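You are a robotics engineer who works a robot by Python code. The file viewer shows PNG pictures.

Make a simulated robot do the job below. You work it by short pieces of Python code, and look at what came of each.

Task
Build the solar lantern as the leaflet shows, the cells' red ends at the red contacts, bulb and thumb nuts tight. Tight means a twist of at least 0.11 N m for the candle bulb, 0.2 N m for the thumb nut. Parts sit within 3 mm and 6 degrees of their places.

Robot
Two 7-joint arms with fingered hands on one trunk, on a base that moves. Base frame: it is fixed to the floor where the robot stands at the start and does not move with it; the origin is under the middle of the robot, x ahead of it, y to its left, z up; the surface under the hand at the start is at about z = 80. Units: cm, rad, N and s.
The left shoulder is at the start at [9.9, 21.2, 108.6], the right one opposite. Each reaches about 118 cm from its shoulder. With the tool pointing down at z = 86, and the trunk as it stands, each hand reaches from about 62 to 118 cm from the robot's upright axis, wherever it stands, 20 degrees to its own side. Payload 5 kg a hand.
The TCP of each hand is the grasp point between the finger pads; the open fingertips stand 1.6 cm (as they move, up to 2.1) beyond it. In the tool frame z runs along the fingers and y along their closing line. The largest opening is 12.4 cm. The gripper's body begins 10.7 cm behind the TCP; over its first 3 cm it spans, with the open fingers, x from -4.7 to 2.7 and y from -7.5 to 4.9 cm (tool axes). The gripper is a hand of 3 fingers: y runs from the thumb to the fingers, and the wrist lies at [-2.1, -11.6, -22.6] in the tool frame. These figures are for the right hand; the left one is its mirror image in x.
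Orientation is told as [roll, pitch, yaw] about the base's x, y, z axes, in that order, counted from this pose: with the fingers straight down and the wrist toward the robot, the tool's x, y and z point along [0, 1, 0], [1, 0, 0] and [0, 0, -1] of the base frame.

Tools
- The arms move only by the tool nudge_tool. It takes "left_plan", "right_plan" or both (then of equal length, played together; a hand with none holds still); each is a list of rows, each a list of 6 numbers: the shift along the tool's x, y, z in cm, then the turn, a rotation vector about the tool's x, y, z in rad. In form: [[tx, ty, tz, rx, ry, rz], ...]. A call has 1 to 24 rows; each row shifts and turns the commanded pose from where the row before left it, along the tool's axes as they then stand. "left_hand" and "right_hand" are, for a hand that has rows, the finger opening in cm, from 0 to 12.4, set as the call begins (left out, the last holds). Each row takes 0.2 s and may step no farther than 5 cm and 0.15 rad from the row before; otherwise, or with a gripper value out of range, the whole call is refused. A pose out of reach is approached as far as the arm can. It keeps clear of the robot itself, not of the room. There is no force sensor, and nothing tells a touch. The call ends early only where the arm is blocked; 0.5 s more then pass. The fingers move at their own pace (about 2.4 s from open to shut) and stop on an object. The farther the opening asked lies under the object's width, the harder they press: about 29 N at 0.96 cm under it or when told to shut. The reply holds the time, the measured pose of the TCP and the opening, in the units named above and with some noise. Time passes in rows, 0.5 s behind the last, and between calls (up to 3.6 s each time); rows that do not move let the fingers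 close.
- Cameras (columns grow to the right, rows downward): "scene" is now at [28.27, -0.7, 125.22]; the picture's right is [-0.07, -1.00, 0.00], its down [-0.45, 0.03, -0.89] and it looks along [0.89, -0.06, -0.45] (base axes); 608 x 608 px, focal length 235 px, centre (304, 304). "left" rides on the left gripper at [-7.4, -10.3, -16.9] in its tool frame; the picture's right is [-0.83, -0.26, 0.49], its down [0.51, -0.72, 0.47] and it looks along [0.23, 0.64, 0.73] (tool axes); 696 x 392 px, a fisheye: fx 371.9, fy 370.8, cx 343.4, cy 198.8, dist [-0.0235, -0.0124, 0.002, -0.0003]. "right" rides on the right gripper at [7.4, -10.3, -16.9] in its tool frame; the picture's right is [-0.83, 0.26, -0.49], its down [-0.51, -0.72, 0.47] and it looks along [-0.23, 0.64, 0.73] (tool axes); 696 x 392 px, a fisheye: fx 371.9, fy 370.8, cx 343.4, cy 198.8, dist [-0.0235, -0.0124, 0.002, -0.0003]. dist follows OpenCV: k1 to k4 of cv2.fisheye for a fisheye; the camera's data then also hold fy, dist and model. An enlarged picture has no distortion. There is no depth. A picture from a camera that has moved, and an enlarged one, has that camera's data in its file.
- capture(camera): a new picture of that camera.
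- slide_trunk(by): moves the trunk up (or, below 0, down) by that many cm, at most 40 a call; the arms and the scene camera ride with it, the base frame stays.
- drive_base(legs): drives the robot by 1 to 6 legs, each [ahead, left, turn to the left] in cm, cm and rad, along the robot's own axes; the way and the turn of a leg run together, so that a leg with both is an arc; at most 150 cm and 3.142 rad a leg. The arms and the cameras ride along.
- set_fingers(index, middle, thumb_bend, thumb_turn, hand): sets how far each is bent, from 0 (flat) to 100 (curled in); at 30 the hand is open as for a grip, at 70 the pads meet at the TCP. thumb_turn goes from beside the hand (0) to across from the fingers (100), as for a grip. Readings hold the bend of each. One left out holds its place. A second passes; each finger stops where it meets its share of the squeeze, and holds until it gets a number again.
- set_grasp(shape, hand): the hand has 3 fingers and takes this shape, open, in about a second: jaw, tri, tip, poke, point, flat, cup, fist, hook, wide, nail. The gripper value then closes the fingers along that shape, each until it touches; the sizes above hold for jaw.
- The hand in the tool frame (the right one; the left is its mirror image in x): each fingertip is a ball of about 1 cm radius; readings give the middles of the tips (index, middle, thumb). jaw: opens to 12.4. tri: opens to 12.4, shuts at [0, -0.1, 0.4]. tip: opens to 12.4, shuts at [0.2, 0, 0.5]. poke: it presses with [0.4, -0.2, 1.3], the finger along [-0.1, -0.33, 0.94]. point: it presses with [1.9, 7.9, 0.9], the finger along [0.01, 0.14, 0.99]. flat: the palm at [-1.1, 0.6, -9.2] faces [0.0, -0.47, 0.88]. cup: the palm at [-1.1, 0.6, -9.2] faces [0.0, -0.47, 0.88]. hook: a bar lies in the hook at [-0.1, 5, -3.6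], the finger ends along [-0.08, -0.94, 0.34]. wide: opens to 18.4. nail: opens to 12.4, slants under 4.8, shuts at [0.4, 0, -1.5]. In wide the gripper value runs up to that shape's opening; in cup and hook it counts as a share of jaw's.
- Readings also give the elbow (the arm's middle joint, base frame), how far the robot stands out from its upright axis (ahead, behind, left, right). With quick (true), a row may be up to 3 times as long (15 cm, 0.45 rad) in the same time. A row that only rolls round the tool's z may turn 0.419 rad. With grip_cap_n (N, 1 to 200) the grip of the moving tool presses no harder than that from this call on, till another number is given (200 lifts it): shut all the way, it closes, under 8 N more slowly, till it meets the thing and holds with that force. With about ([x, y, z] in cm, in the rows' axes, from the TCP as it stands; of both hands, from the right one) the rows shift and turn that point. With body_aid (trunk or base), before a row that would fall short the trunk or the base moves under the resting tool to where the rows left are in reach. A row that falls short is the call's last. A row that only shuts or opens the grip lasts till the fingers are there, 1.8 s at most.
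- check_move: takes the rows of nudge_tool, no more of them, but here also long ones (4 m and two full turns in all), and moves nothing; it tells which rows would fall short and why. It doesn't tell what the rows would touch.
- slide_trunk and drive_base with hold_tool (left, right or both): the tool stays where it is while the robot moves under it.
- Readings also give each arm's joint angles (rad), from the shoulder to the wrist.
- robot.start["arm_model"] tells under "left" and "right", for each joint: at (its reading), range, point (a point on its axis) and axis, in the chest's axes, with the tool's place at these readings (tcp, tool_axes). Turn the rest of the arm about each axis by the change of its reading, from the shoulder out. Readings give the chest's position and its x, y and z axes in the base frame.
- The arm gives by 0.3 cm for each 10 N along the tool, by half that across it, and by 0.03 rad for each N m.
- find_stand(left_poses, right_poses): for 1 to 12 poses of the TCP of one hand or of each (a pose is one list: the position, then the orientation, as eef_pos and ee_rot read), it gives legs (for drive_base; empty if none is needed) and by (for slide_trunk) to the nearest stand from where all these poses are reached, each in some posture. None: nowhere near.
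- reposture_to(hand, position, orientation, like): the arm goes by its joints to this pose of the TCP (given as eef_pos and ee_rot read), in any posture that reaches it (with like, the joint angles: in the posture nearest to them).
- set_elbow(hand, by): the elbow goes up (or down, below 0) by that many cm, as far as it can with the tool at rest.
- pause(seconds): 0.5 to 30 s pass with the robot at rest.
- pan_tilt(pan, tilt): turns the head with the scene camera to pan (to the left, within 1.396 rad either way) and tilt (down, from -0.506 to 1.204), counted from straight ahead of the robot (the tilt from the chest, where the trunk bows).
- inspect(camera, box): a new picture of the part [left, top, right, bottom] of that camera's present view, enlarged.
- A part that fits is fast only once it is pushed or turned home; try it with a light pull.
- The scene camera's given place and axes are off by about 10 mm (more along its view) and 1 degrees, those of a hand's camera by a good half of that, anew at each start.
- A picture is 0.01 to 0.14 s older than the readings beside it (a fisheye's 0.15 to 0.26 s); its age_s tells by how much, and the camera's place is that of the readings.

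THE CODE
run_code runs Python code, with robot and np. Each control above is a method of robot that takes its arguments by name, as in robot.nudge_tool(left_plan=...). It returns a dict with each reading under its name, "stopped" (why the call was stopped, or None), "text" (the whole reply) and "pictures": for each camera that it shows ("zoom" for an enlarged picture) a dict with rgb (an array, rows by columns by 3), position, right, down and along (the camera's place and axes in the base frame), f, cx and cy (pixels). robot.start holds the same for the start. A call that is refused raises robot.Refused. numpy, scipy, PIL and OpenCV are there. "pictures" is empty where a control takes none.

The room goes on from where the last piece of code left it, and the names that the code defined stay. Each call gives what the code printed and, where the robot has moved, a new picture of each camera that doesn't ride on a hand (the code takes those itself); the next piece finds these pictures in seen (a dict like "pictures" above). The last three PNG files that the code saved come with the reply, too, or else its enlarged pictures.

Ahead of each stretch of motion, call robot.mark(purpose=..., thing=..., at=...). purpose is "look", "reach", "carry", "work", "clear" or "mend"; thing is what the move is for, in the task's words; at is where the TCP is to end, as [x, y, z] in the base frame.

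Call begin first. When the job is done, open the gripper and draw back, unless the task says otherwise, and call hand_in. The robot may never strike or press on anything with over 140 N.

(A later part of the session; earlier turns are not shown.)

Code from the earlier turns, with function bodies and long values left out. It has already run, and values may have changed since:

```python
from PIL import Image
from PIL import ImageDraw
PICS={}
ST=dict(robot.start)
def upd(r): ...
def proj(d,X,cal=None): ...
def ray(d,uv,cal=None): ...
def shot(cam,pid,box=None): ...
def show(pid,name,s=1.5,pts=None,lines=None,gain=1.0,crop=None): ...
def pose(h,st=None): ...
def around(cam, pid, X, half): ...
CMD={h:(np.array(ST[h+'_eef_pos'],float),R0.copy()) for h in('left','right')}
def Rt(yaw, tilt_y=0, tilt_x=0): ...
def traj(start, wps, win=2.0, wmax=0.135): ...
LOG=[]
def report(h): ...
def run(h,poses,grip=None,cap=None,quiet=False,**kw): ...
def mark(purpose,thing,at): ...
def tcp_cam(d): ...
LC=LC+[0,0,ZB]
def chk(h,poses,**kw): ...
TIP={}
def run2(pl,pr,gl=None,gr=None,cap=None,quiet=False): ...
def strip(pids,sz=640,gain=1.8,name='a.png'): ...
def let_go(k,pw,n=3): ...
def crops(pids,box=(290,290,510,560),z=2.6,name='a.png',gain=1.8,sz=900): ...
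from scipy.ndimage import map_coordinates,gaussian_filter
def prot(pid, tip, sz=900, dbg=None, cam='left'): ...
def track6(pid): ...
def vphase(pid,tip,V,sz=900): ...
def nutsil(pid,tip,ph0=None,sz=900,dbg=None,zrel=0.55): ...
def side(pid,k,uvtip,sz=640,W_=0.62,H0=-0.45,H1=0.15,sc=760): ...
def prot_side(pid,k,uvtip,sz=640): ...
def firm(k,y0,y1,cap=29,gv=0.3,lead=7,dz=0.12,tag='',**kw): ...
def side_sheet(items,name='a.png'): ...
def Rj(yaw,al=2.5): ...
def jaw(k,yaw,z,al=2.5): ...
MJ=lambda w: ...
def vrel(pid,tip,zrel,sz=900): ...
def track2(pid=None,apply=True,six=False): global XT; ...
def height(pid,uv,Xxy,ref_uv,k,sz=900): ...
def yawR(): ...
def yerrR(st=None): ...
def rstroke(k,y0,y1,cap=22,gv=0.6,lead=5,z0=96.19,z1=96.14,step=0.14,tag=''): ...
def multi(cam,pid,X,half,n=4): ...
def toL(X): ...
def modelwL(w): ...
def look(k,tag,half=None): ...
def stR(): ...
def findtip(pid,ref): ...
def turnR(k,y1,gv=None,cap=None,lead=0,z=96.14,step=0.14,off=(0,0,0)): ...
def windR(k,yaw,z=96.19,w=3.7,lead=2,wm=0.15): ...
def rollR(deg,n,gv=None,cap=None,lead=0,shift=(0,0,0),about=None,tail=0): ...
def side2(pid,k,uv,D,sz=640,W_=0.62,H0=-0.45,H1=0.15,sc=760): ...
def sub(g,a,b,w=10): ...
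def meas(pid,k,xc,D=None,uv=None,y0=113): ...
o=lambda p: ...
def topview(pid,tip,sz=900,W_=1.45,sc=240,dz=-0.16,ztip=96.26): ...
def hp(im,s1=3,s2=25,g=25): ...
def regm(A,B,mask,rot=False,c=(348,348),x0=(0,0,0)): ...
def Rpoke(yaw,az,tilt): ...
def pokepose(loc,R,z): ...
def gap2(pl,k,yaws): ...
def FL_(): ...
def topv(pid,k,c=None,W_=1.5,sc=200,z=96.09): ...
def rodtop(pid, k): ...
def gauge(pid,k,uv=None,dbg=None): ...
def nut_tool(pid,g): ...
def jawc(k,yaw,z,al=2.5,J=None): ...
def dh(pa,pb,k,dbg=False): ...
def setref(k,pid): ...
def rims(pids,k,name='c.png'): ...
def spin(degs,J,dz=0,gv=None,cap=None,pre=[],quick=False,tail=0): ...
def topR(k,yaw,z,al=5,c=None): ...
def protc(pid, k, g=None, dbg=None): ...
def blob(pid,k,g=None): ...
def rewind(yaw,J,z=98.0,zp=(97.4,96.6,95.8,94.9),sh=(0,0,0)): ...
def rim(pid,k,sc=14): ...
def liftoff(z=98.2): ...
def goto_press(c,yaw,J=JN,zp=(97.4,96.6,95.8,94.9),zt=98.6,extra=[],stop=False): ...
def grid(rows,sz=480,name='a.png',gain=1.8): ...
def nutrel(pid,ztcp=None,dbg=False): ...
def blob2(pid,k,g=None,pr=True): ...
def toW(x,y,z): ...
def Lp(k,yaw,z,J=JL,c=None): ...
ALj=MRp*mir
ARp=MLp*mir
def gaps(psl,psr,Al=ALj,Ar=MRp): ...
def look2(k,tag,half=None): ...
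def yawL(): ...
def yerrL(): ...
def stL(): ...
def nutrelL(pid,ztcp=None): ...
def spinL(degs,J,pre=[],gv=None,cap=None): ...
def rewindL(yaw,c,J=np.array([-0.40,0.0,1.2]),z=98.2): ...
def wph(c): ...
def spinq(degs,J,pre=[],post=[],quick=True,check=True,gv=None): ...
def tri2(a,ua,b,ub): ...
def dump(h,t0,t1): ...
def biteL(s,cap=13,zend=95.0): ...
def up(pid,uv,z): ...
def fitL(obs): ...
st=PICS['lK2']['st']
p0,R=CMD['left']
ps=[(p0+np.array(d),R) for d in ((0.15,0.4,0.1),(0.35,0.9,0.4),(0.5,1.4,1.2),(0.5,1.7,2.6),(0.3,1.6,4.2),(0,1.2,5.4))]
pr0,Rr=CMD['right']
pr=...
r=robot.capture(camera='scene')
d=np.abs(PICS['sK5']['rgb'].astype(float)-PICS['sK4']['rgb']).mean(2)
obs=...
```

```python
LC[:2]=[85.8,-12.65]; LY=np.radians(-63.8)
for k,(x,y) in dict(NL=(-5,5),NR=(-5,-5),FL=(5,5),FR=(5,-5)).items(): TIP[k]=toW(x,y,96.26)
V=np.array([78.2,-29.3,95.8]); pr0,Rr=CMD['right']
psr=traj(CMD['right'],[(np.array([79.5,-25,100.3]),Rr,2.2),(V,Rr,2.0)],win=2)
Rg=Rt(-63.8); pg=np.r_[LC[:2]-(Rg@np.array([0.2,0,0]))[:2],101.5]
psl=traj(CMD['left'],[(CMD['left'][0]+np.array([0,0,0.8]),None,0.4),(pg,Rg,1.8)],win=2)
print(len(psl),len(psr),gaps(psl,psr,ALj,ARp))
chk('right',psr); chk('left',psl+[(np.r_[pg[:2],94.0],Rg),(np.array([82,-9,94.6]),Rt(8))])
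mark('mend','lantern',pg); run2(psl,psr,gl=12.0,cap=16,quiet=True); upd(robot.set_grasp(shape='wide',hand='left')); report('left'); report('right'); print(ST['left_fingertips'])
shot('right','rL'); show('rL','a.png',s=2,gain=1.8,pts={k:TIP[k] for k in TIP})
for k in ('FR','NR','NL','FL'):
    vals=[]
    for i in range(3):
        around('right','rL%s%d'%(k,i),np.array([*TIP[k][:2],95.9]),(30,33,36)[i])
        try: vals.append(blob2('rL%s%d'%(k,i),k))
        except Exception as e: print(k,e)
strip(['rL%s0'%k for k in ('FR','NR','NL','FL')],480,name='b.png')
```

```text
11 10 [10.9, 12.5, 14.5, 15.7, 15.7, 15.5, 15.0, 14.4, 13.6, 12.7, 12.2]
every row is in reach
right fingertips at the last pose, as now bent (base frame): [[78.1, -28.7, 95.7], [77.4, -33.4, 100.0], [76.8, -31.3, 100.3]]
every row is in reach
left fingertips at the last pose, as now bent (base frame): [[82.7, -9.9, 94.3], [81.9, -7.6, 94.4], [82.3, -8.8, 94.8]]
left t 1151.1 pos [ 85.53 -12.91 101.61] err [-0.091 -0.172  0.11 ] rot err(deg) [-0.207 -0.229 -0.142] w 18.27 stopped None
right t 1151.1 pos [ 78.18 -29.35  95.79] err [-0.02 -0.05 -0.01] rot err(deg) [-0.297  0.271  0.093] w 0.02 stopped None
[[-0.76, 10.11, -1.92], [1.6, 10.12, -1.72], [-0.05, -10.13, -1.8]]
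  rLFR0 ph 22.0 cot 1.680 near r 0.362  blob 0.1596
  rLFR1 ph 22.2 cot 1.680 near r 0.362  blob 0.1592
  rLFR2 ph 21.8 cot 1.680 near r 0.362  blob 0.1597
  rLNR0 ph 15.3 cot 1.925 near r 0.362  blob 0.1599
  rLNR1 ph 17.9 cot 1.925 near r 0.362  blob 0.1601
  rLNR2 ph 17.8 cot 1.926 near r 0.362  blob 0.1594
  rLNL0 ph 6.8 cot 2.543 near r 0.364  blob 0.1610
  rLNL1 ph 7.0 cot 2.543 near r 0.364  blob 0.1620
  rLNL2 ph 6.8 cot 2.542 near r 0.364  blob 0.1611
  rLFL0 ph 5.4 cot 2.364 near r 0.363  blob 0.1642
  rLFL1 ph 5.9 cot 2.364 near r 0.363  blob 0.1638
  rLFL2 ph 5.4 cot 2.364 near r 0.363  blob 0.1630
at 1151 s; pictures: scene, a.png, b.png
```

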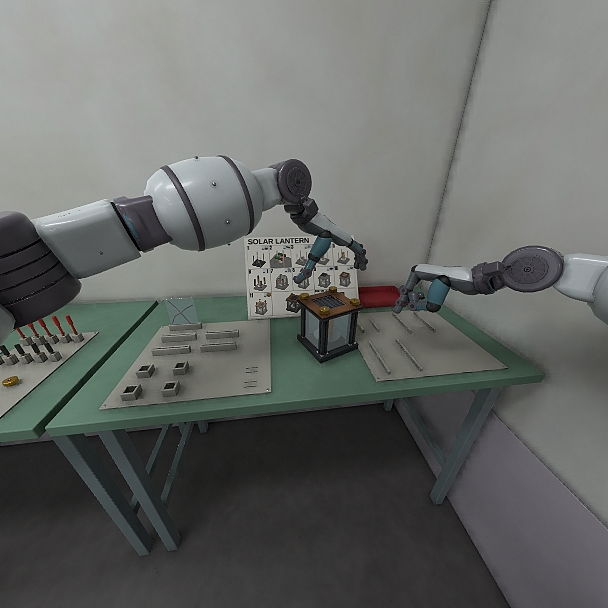

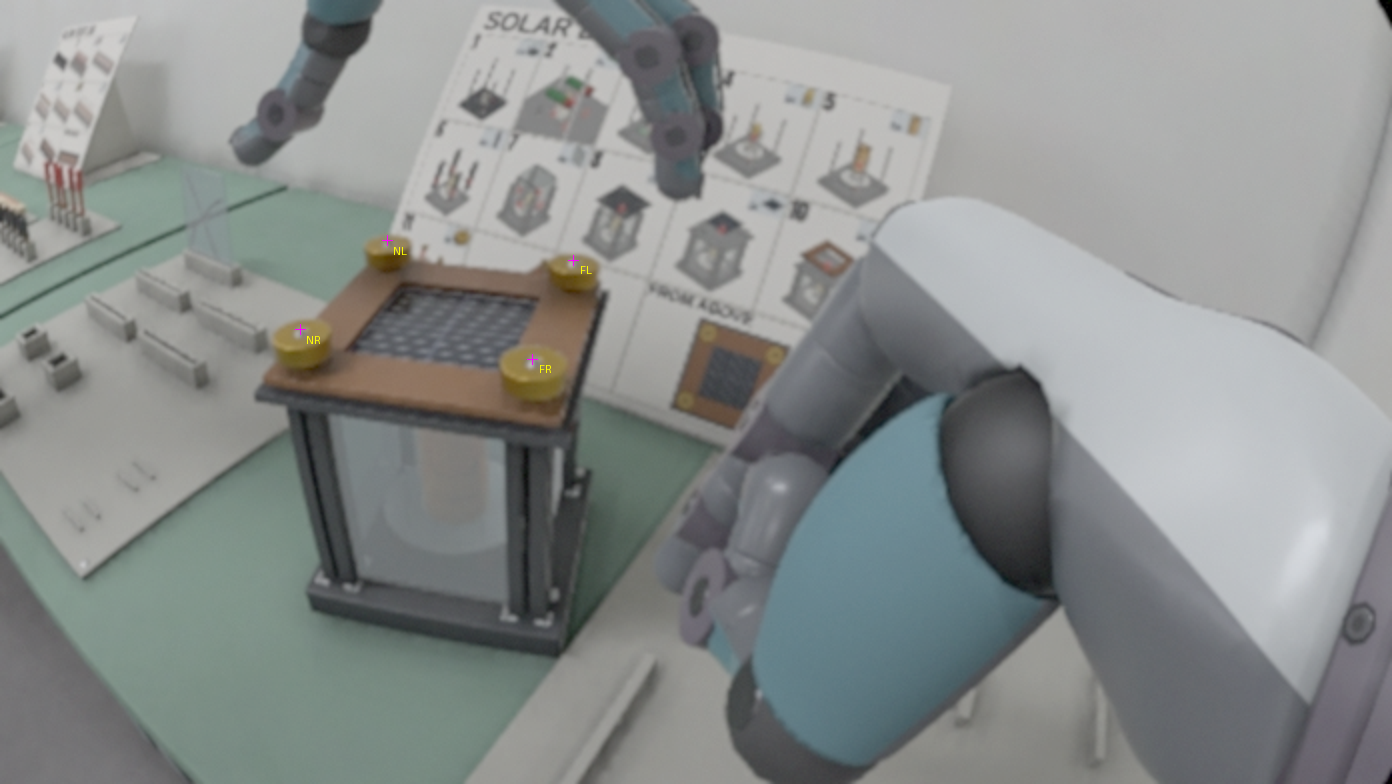

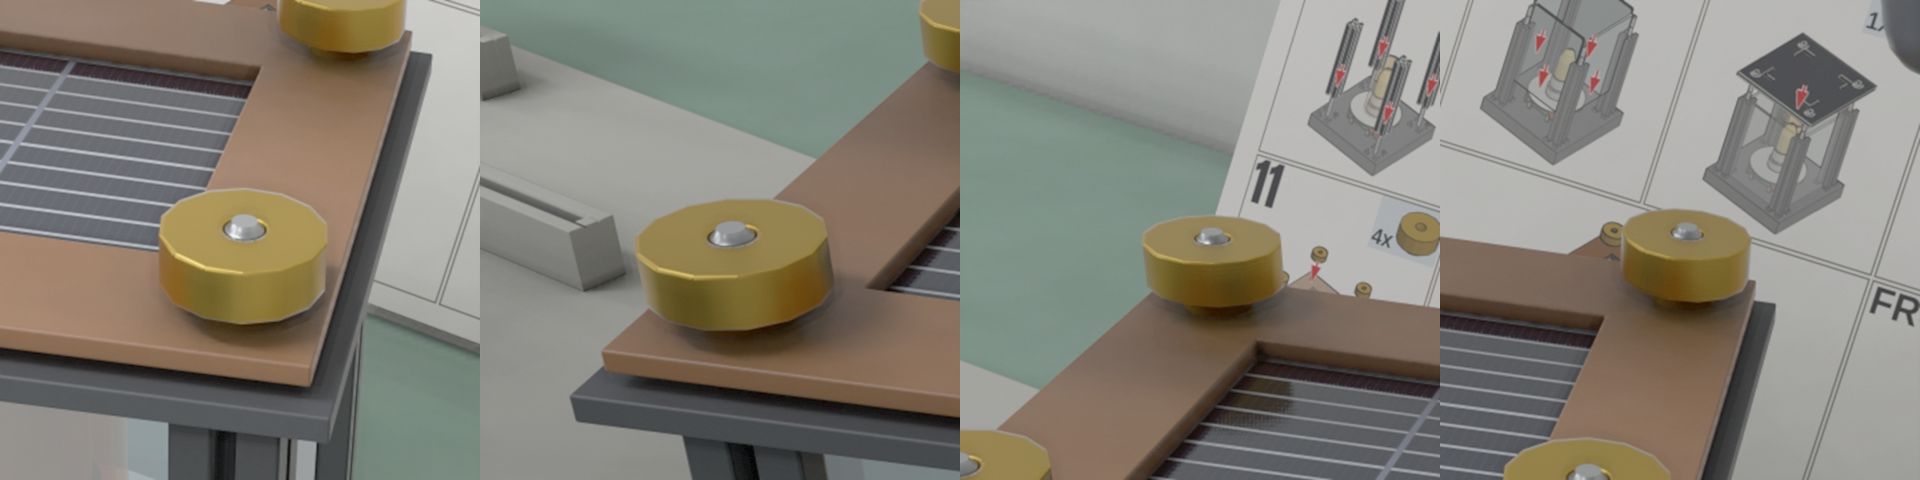

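```python
def rodcrop(p,k,W=0.55,px=380):
    d=PICS[p]; u=rodtop(p,k); o,v=ray(d,u); c=o+v*(96.14-o[2])/v[2]; rt=np.cross(v,[0,0,1.]); rt/=np.linalg.norm(rt); upv=np.cross(rt,v)
    g=np.linspace(-W,W,px); P=c+g[None,:,None]*rt-g[:,None,None]*upv*0.8; q=proj(d,P)-0.5
    im=np.stack([map_coordinates(d['rgb'][...,i].astype(float),[q[...,1],q[...,0]],order=3,mode='nearest') for i in range(3)],-1)
    a=Image.fromarray((255*(im.clip(0,255)/255)**(1/1.8)).astype(np.uint8)).resize((px,int(px*0.8))); ImageDraw.Draw(a).text((4,4),'%s cot %.2f'%(p,np.linalg.norm(v[:2])/-v[2]),fill=(255,0,0)); return np.array(a)
TIPn={k:v.copy() for k,v in TIP.items()}
def withtip(p,k,xy):
    TIP[k]=np.array([*xy,96.26]); a=rodcrop(p,k); TIP[k]=TIPn[k].copy(); return a
r1=[withtip('lF0','FR',(85.7,-13.3)),withtip('lPFR','FR',(86.8,-13.5)),withtip('lPNR','NR',(76.85,-12.7)),withtip('rH0','FL',(87.7,-3.6)),withtip('rH0N','NL',(77.7,-2.8))]
r2=[rodcrop('rLFR0','FR'),rodcrop('rLFR1','FR'),rodcrop('rLNR0','NR'),rodcrop('rLFL0','FL'),rodcrop('rLNL0','NL')]
Image.fromarray(np.vstack([np.hstack(r1),np.hstack(r2)])).save('a.png')
```

```text
at 1151 s; pictures: a.png
```

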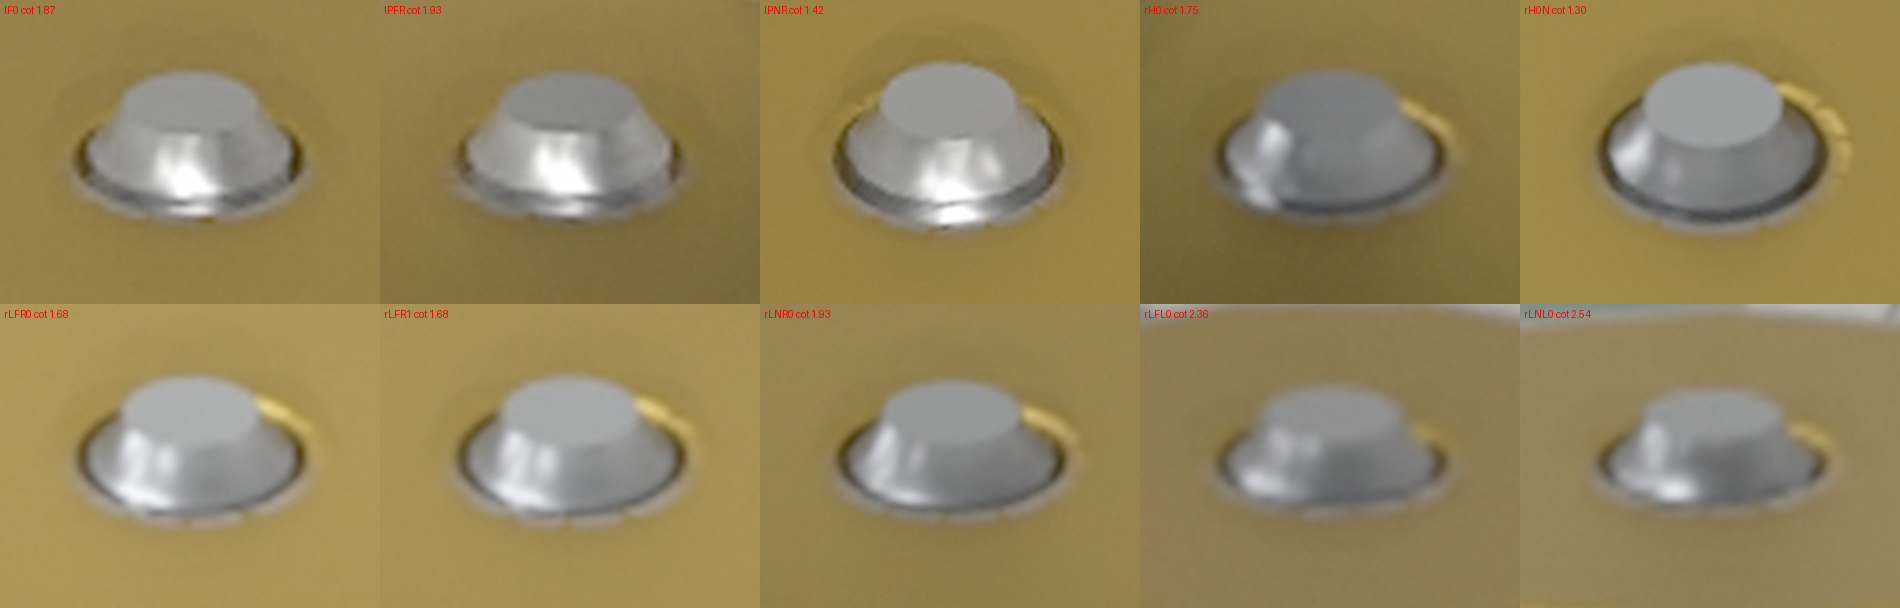

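```python
def sq(hw,z): return [toW(x*hw,y*hw,z) for x,y in ((1,1),(1,-1),(-1,-1),(-1,1),(1,1))]
around('right','rLz',toW(0,-3,94),110)
obs=[(k,np.r_[gauge('rL%s0'%k,k)['c'],96.26]) for k in ('FR','NR','NL','FL')]; c,th=fitL(obs)
sv=(LC.copy(),LY); LC[:2]=c; LY=th
show('rLz','a.png',s=2,gain=1.8,lines=[sq(6.2,94.68),sq(6.6,94.28),sq(6.6,93.85)])
LC[:]=sv[0]; LY=sv[1]
print(ST["left joints allow a turn about the tool's z of"])
for h,c_,st in LOG:
    if st['left_shape']=='wide' and h=='left': print(st['time_s'],st['left_width'],st['left_fingertips'])
Rg=Rt(26.2); pg=np.r_[LC[:2]-(Rg@np.array([0.2,0,0]))[:2],94.0]
pr_,Rr_=pose('right'); print(gaps([(pg,Rg),(pg+np.array([0,0,6]),Rg)],[(pr_,Rr_)],ALj,ARp))
chk('left',[(pg+np.array([0,0,5]),Rt(-20)),(pg+np.array([0,0,3]),Rg),(pg,Rg),(np.array([83.5,-10.5,94.8]),Rt(-30)),(np.array([81.5,-8.5,94.8]),Rt(-92)),(np.array([81.5,-8.5,94.0]),Rt(-92))])
```

```text
centre [ 85.84 -12.65] yaw -63.8 res [0.01 0.04 0.01 0.04]
[1.396, -2.793]
973.7 14.76 [[-0.92, 8.28, -0.31], [1.47, 8.42, -0.18], [0.04, -8.46, -0.51]]
975.1 13.6 [[-0.76, 7.41, 0.08], [1.49, 7.5, 0.23], [-0.03, -7.71, -0.12]]
984.4 14.54 [[-0.79, 8.26, -0.38], [1.43, 8.23, -0.16], [-0.02, -8.44, -0.41]]
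985.8 13.57 [[-0.88, 7.38, 0.11], [1.49, 7.42, 0.16], [-0.06, -7.71, -0.1]]
1003.0 14.63 [[-0.78, 8.2, -0.32], [1.54, 8.31, -0.2], [0.05, -8.38, -0.39]]
[5.4, 8.6]
every row is in reach
left fingertips at the last pose, as now bent (base frame): [[80.2, -18.6, 96.0], [82.6, -18.7, 95.8], [81.8, 1.6, 95.9]]
at 1151 s; pictures: scene, a.png
```

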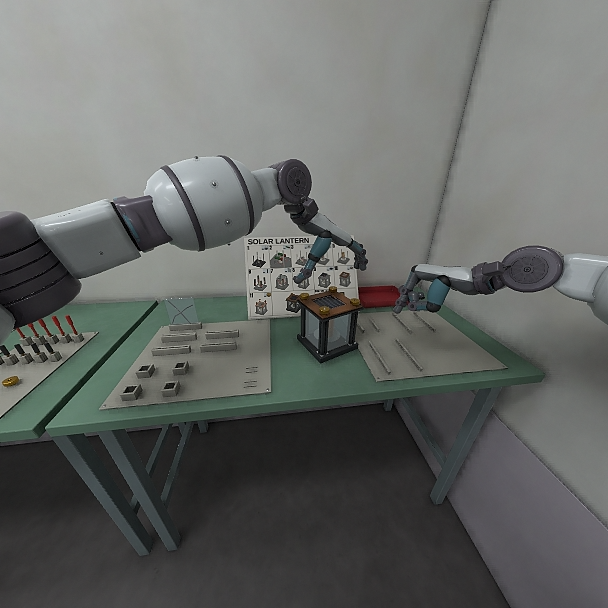

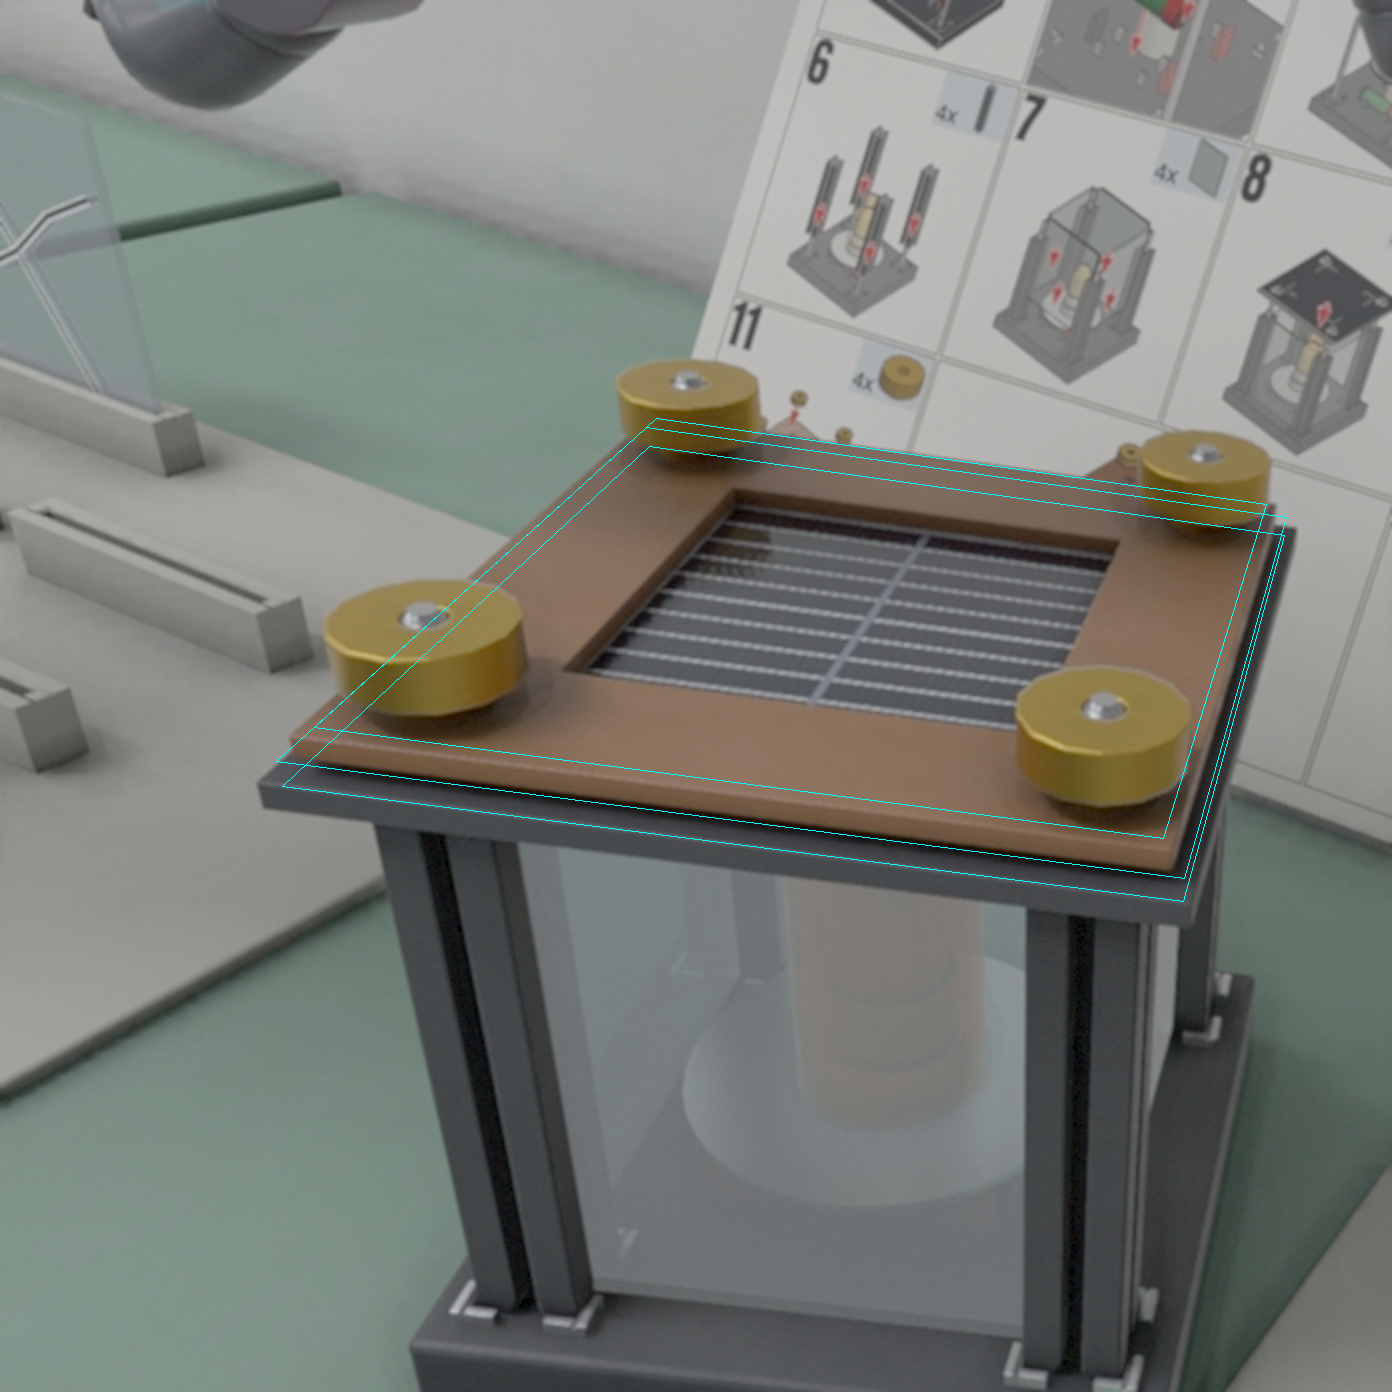

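```python
def blobat(p,k,xy,**kw):
    TIP[k]=np.array([*xy,96.26])
    try:
        u=kw.get('uv'); g=gauge(p,k,uv=u); print(PICS[p]['st']['time_s'],end=''); b=blob2(p,k,g)
    except Exception as e: print(p,'err',e)
    TIP[k]=TIPn[k].copy()
blobat('rK3','NL',(87.0,-4.1))
s=PICS['rP2z']['rgb'].shape[0]/800
blobat('rP2z','FL',(87.6,-3.5),uv=np.array([445,209])*s); blobat('rP2z','NL',(77.6,-2.7),uv=np.array([136,407])*s)
for p in PICS:
    if p.startswith('lq') and len(p)==4 or p in('lZ0','lZ1','lZ2','lZ3','lZ4','lZ5','lZ6','lZ7'): print(p,PICS[p]['st']['time_s'],PICS[p]['pos'].round(1),PICS[p]['st']['left_shape'])
Image.fromarray(np.hstack([withtip('rK3','NL',(87.0,-4.1)),withtip('rH0','FL',(87.7,-3.6)),withtip('rI0','FL',(87.8,-3.6)),rodcrop('rLFR0','FR')])).save('a.png')
```

```text
1135.3  rK3 ph 9.9 cot 1.667 near r 0.363  blob 0.1871
1095.9  rP2z ph 25.2 cot 1.320 near r 0.361  blob 0.1650
1095.9  rP2z ph 17.2 cot 0.979 near r 0.362  blob 0.1445
lqFR 981.9 [68.5  7.  96.9] wide
lqNR 981.9 [68.5  7.  96.9] wide
lqFL 981.9 [68.5  7.  96.9] wide
lqNL 981.9 [68.5  7.  96.9] wide
lZ1 1006.4 [ 67.4   3.4 111. ] poke
lZ2 1008.6 [ 66.9   3.7 109.8] poke
lZ3 1011.3 [ 66.6   3.8 109.9] poke
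lZ4 1012.2 [ 66.6   3.8 109.9] poke
lZ5 1012.2 [ 66.6   3.8 109.9] poke
lZ6 1014.7 [ 66.9   3.8 109.9] poke
lZ7 1015.8 [ 66.6   3.7 109.8] poke
lq1w 1071.1 [ 66.8   3.8 109.8] poke
at 1151 s; pictures: a.png
```

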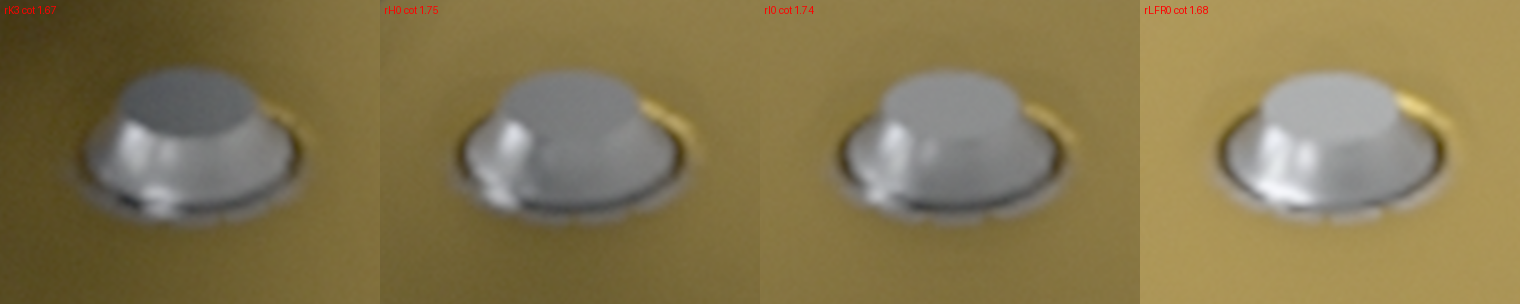

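```python
Rg=Rt(26.2); offL=np.array([-0.1,-0.15,0.05]); pg=np.r_[LC[:2]-(Rg@np.array([0.15,-0.1,0]))[:2],93.8]-offL
psl=traj(CMD['left'],[(pg+np.array([0,0,5.5]),Rg,1.5,0.3),(pg,Rg,1.3)],win=1.5)
Rs=Rj(62,5); ps_=np.array([82.0,-34.0,102.0]); psr=traj(CMD['right'],[(ps_,Rs,1.2)],win=2)
print(len(psl),len(psr),gaps(psl,psr,ALj,ARp)); chk('right',psr)
# rows must stay under 0.15 rad unless pure roll: use the plain limit
psl=traj(CMD['left'],[(pg+np.array([0,0,5.5]),Rg,1.5,0.146),(pg,Rg,1.3)],win=1.5); print(len(psl),gaps(psl,psr,ALj,ARp))
mark('mend','lantern',pg); run2(psl,psr,gl=15.8,cap=18,quiet=True); report('left'); report('right'); print(ST['left_fingertips'])
p,R=pose('left'); print([toL(p+R@np.array(t)).round(2) for t in ST['left_fingertips']])
around('scene','sM0',np.array([85,-12,93]),60); strip(['sM0'],900,name='a.png'); shot('left','lM0'); show('lM0','b.png',s=2,gain=1.8)
```

```text
11 10 [12.3, 13.1, 14.1, 12.8, 8.3, 4.8, 3.4, 2.9, 2.6, 2.5, 2.6]
every row is in reach
right fingertips at the last pose, as now bent (base frame): [[81.6, -33.8, 101.6], [82.8, -35.4, 107.7], [80.9, -34.4, 107.0]]
17 [12.2, 12.3, 12.6, 13.1, 13.7, 14.1, 12.5, 10.2, 8.0, 6.0, 4.2, 3.0, 2.7, 2.7, 2.6, 2.5, 2.6]
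left t 1154.9 pos [ 85.92 -12.74  93.83] err [-0.136 -0.15   0.08 ] rot err(deg) [ 0.025 -0.051 -0.36 ] w 15.83 stopped None
right t 1154.9 pos [ 82.07 -34.05 101.99] err [ 0.07 -0.05 -0.01] rot err(deg) [-0.547  0.224  0.276] w 0.02 stopped None
[[-0.97, 8.79, -0.76], [1.54, 8.9, -0.66], [0.0, -9.0, -0.8]]
[array([ 1.16,  8.85, 94.6 ]), array([-1.35,  8.98, 94.5 ]), array([ 0.08, -8.93, 94.62])]
at 1155 s; pictures: scene, a.png, b.png
```

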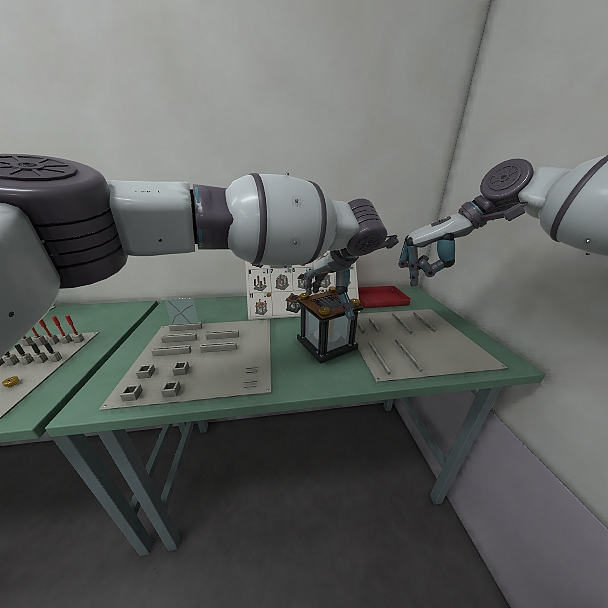

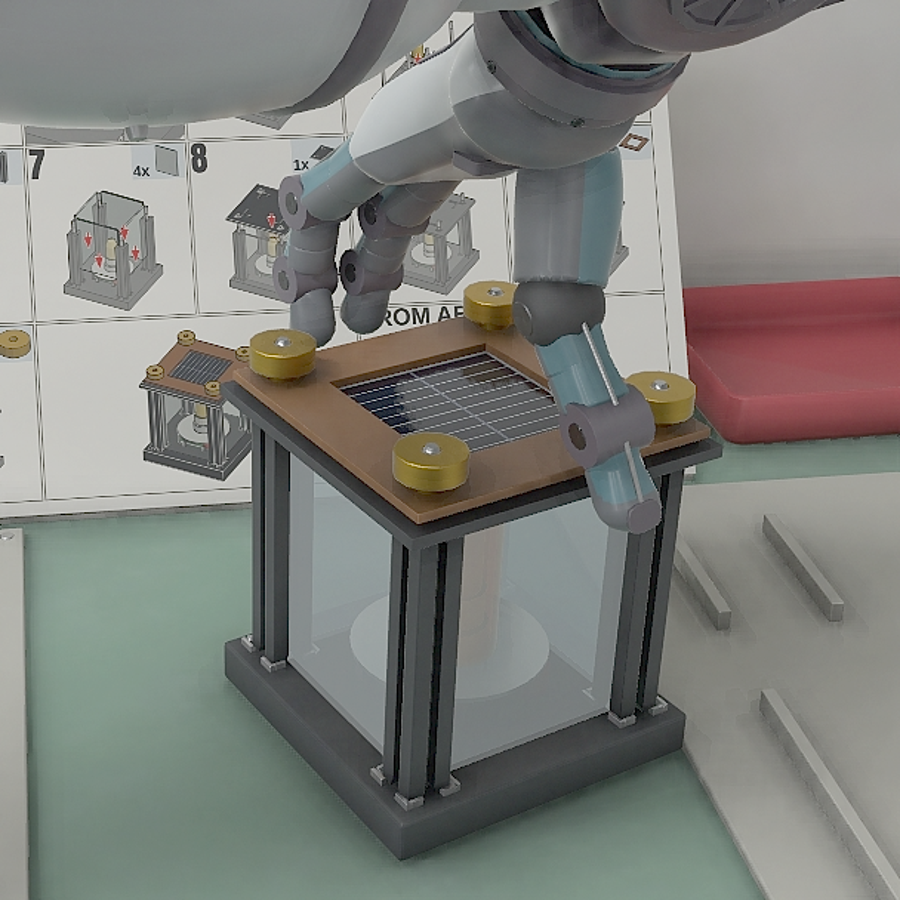

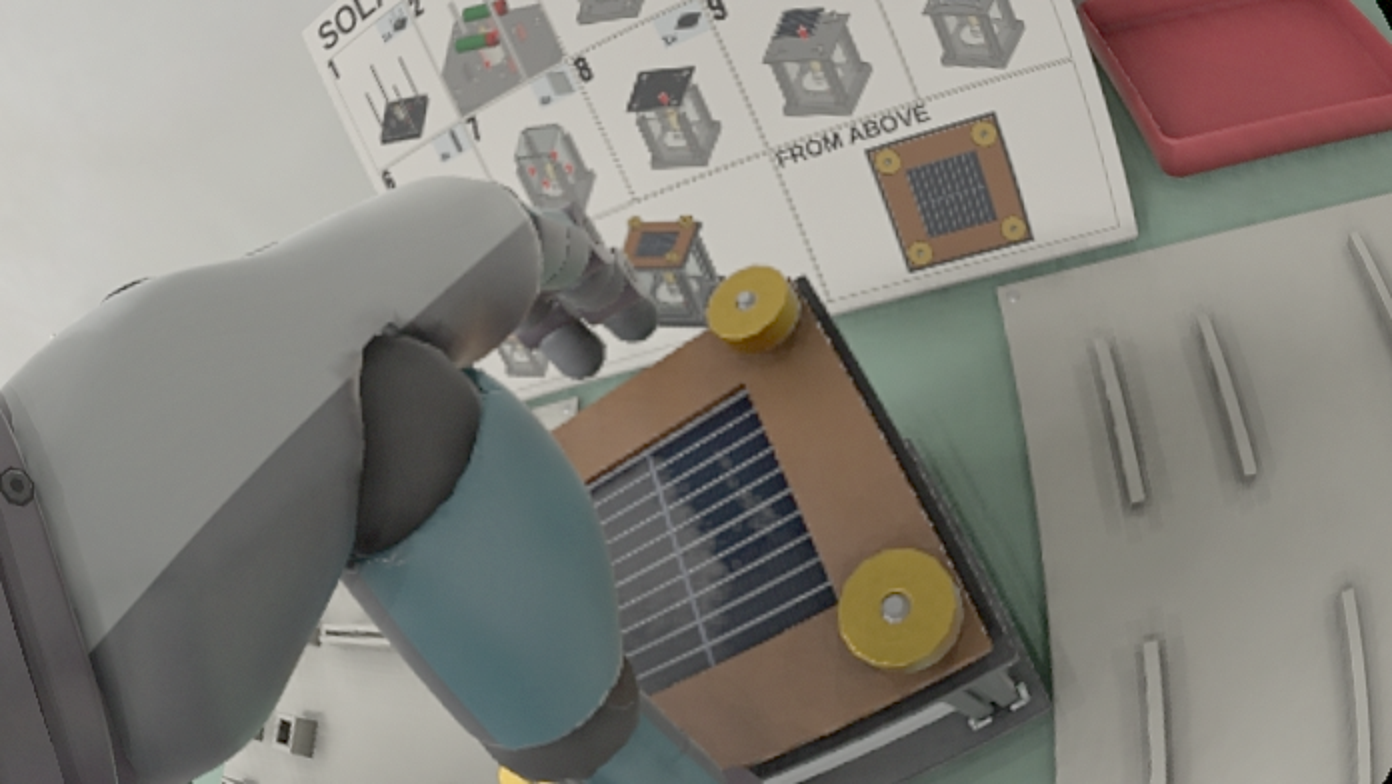

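```python
p0,R=CMD['left']; mark('mend','lantern',p0)
run('left',[(p0+np.array([0,0,-0.05]),R)]*1+[(p0+np.array([0,0,-0.1]),R)]*4,grip=11.5,cap=18,quiet=True); report('left'); print(ST['left_fingertips'])
p,R_=pose('left'); print([toL(p+R_@np.array(t)).round(2) for t in ST['left_fingertips']])
assert 13.0<ST['left_width']<14.1
run('left',[(p0+np.array([0,0,z_]),R) for z_ in (0.2,0.6,1.0)],quiet=True); report('left'); print(ST['left_fingertips'])
around('scene','sM1',np.array([85,-12,89]),60); strip(['sM0','sM1'],900,name='a.png')
```

```text
left t 1157.0 pos [ 85.69 -12.75  96.02] err [-0.366 -0.16   2.37 ] rot err(deg) [-0.929 -0.709 -0.305] w 11.51 stopped None
[[-0.84, 5.82, 0.77], [1.55, 6.5, 0.53], [0.03, -5.56, 0.63]]
[array([ 0.93,  5.68, 95.29]), array([-1.46,  6.37, 95.49]), array([-0.01, -5.7 , 95.37])]
Traceback (most recent call last):
  File "code579", line 4, in <module>
    assert 13.0<ST['left_width']<14.1
           ^^^^^^^^^^^^^^^^^^^^^^^^^^
AssertionError
at 1157 s; pictures: scene
```

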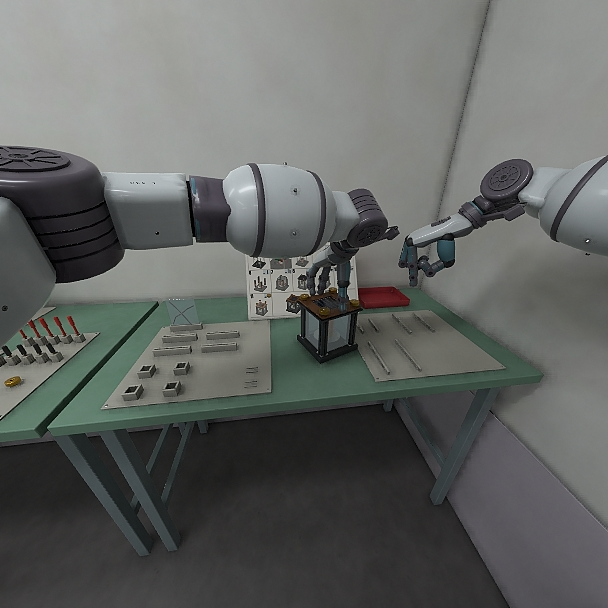

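```python
around('scene','sM1',np.array([85,-12,93]),60); shot('left','lM1')
p0,R=CMD['left']; mark('mend','lantern',p0+np.array([0,0,3.6]))
run('left',[(p0+np.array([0,0,z_]),R) for z_ in (1.2,2.4,3.4)],quiet=True); report('left'); print(ST['left_fingertips'])
around('scene','sM2',np.array([85,-12,93]),60); strip(['sM1','sM2'],900,name='a.png')
```

```text
left t 1158.2 pos [ 85.82 -12.67  97.11] err [-0.236 -0.08   0.06 ] rot err(deg) [ 0.23  -0.078 -0.073] w 11.48 stopped None
[[-0.84, 6.42, 0.6], [1.6, 6.67, 0.54], [-0.01, -6.78, 0.3]]
at 1158 s; pictures: scene, a.png
```

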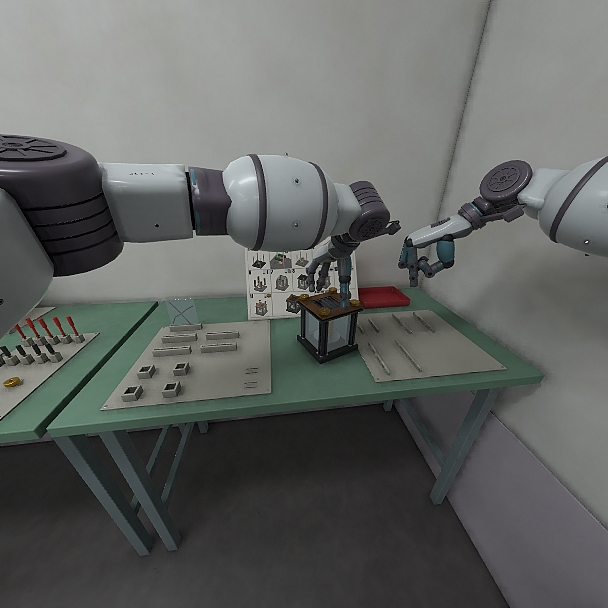

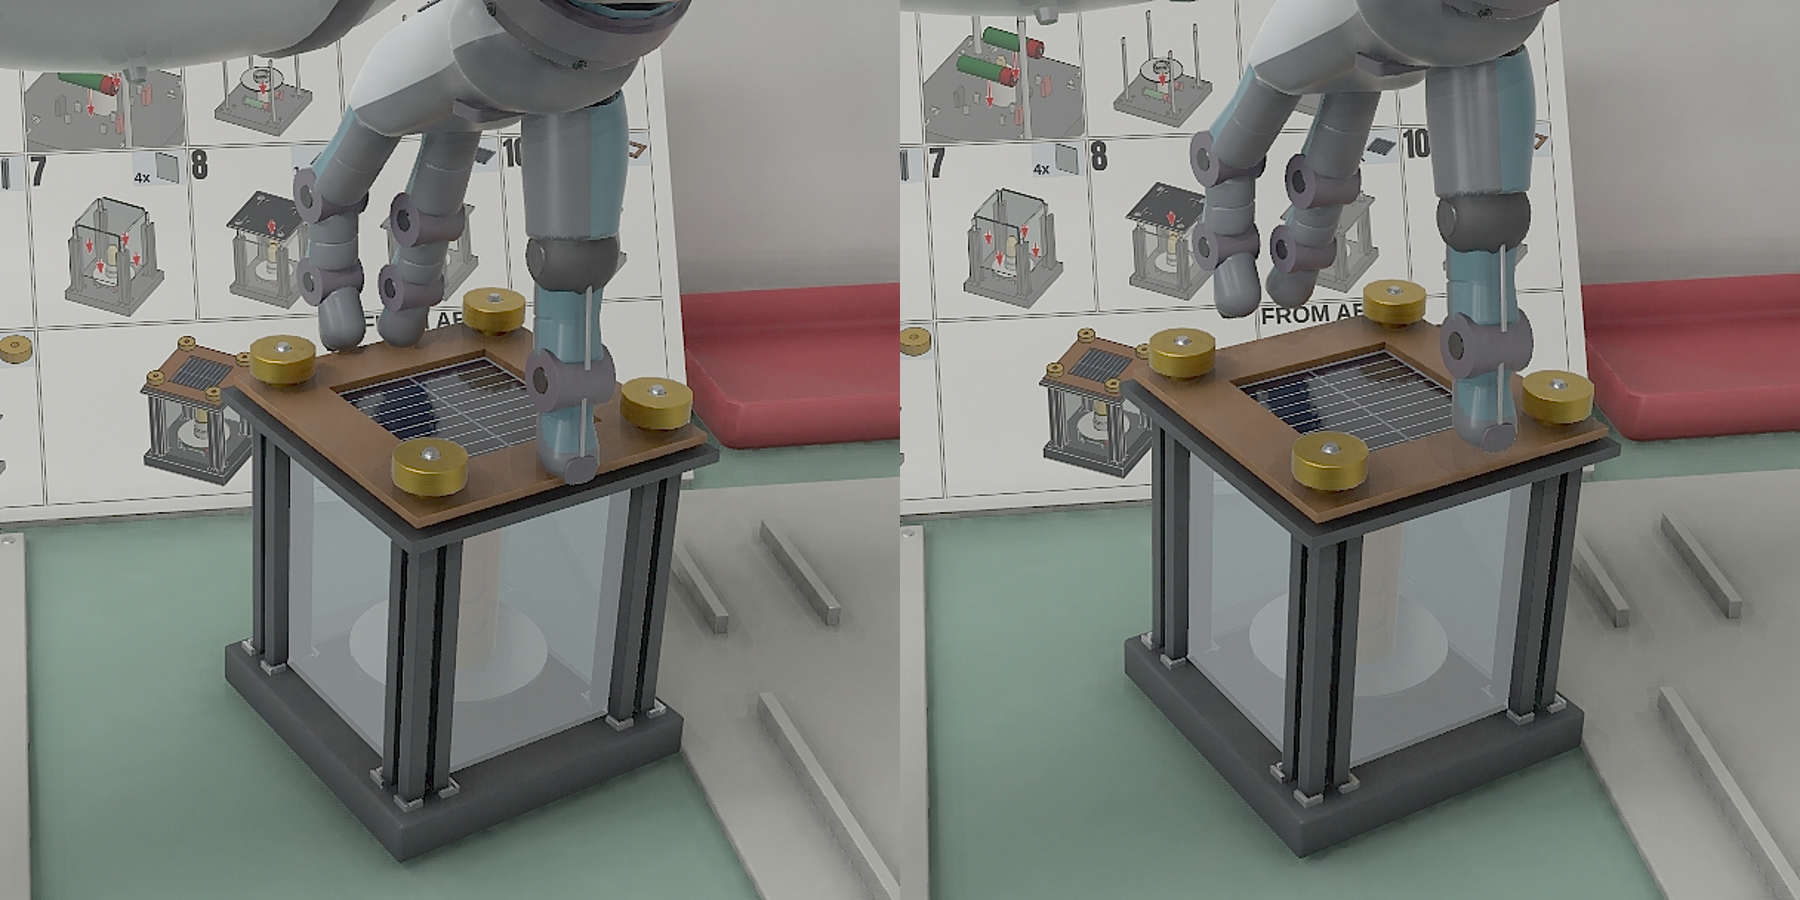

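```python
for h,c_,st in LOG:
    if h=='left' and 964<st['time_s']<1007: print(st['time_s'],st['left_shape'],c_[0].round(2),'x',c_[1][:,0].round(2),'y',c_[1][:,1].round(2),'z',c_[1][:,2].round(2),st['left_width'],np.round(st['left_joint angles'],2),st['left_elbow'])
for p in ('lqFR','lqNL'): print(PICS[p]['pos'],PICS[p]['st']['time_s'])
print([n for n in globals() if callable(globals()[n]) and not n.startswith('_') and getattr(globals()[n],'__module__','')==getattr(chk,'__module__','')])
strip(['lqFR','lqNR','lqFL','lqNL'],480,name='a.png')
print(ST['left_joint angles'],ST['left_elbow'],ST['chest position'])
```

```text
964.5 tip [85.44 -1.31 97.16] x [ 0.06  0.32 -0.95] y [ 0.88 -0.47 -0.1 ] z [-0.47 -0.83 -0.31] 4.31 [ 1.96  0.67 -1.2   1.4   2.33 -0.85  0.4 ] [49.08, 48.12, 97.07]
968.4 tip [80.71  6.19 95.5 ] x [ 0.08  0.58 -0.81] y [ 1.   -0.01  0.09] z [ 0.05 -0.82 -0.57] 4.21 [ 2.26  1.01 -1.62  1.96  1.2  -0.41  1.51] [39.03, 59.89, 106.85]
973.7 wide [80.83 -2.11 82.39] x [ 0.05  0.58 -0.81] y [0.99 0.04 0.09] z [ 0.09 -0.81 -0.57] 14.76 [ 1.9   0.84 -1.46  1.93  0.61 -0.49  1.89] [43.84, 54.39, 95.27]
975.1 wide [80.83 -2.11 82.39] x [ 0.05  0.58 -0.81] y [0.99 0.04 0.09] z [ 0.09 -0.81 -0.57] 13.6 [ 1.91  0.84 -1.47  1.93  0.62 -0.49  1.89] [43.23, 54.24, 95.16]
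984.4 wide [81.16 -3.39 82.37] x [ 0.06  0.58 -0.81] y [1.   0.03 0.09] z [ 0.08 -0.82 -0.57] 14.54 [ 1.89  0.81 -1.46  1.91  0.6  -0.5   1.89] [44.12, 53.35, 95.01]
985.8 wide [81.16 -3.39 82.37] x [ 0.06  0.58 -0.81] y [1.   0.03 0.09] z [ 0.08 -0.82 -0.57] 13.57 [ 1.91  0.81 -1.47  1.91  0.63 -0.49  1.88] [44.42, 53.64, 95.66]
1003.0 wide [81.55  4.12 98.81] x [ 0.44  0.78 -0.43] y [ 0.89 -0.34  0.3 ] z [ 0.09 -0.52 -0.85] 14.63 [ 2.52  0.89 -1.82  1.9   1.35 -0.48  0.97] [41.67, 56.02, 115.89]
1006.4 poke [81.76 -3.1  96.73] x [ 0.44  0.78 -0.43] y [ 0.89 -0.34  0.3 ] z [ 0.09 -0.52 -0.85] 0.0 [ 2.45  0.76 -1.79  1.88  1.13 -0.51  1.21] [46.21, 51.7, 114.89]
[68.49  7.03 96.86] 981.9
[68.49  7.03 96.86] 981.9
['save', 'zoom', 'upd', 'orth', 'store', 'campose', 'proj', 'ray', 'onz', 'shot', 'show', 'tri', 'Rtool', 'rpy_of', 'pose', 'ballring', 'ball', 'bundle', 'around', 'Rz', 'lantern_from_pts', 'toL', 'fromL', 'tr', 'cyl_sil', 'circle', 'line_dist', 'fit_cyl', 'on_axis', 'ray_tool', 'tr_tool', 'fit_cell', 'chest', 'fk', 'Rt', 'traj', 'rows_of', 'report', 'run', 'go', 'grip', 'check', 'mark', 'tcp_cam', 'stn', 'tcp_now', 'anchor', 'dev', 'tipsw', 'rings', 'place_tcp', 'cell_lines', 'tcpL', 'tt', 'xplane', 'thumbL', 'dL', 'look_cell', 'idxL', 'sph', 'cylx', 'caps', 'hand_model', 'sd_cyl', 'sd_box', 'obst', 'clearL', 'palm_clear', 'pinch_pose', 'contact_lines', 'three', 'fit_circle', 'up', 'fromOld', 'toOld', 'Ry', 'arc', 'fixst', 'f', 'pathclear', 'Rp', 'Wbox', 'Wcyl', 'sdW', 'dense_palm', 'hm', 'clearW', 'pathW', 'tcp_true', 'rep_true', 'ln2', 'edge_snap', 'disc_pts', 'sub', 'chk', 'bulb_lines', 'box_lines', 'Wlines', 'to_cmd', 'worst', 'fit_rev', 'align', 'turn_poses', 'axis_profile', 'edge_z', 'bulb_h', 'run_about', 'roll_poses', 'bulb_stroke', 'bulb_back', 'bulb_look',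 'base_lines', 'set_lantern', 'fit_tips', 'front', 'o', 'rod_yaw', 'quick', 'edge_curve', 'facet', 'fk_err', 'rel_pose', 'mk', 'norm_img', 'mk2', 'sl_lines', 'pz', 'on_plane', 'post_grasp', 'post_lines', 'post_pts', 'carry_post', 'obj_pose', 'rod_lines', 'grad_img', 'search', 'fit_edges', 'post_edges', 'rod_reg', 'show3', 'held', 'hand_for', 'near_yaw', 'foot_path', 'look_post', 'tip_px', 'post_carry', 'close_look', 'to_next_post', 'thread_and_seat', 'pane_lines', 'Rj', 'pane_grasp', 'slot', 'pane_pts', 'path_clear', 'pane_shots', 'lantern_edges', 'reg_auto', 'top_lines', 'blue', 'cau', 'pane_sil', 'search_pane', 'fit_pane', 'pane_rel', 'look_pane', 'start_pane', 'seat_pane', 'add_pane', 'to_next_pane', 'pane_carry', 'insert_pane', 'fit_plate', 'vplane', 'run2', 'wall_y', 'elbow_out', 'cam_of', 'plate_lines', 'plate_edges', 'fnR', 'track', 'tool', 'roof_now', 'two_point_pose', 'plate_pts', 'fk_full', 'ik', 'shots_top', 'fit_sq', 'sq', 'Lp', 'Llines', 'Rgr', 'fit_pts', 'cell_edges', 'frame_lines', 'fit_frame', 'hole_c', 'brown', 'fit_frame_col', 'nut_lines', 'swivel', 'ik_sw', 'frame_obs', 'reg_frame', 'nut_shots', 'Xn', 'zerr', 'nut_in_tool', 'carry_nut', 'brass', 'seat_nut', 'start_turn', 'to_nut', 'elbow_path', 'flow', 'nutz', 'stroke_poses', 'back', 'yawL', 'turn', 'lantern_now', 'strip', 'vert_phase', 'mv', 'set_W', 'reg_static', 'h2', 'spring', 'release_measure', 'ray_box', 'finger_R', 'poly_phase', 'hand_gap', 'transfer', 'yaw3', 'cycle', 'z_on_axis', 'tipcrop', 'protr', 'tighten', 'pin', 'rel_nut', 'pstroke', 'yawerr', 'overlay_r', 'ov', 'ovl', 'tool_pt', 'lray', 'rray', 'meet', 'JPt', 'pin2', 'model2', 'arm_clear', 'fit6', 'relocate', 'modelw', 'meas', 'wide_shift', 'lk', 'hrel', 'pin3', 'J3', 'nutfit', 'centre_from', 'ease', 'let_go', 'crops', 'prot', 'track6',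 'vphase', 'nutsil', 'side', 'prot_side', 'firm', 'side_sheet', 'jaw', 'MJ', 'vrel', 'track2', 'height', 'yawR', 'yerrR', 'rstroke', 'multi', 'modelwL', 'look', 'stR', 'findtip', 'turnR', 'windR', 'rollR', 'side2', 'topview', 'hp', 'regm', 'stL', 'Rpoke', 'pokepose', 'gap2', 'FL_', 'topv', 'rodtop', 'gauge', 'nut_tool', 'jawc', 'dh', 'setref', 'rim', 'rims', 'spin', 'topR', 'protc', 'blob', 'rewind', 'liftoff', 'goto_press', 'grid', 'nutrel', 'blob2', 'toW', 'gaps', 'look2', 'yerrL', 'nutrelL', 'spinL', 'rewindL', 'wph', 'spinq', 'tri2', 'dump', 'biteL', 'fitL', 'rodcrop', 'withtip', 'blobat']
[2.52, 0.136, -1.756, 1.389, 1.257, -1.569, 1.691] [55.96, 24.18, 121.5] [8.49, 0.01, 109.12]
at 1158 s; pictures: a.png
```

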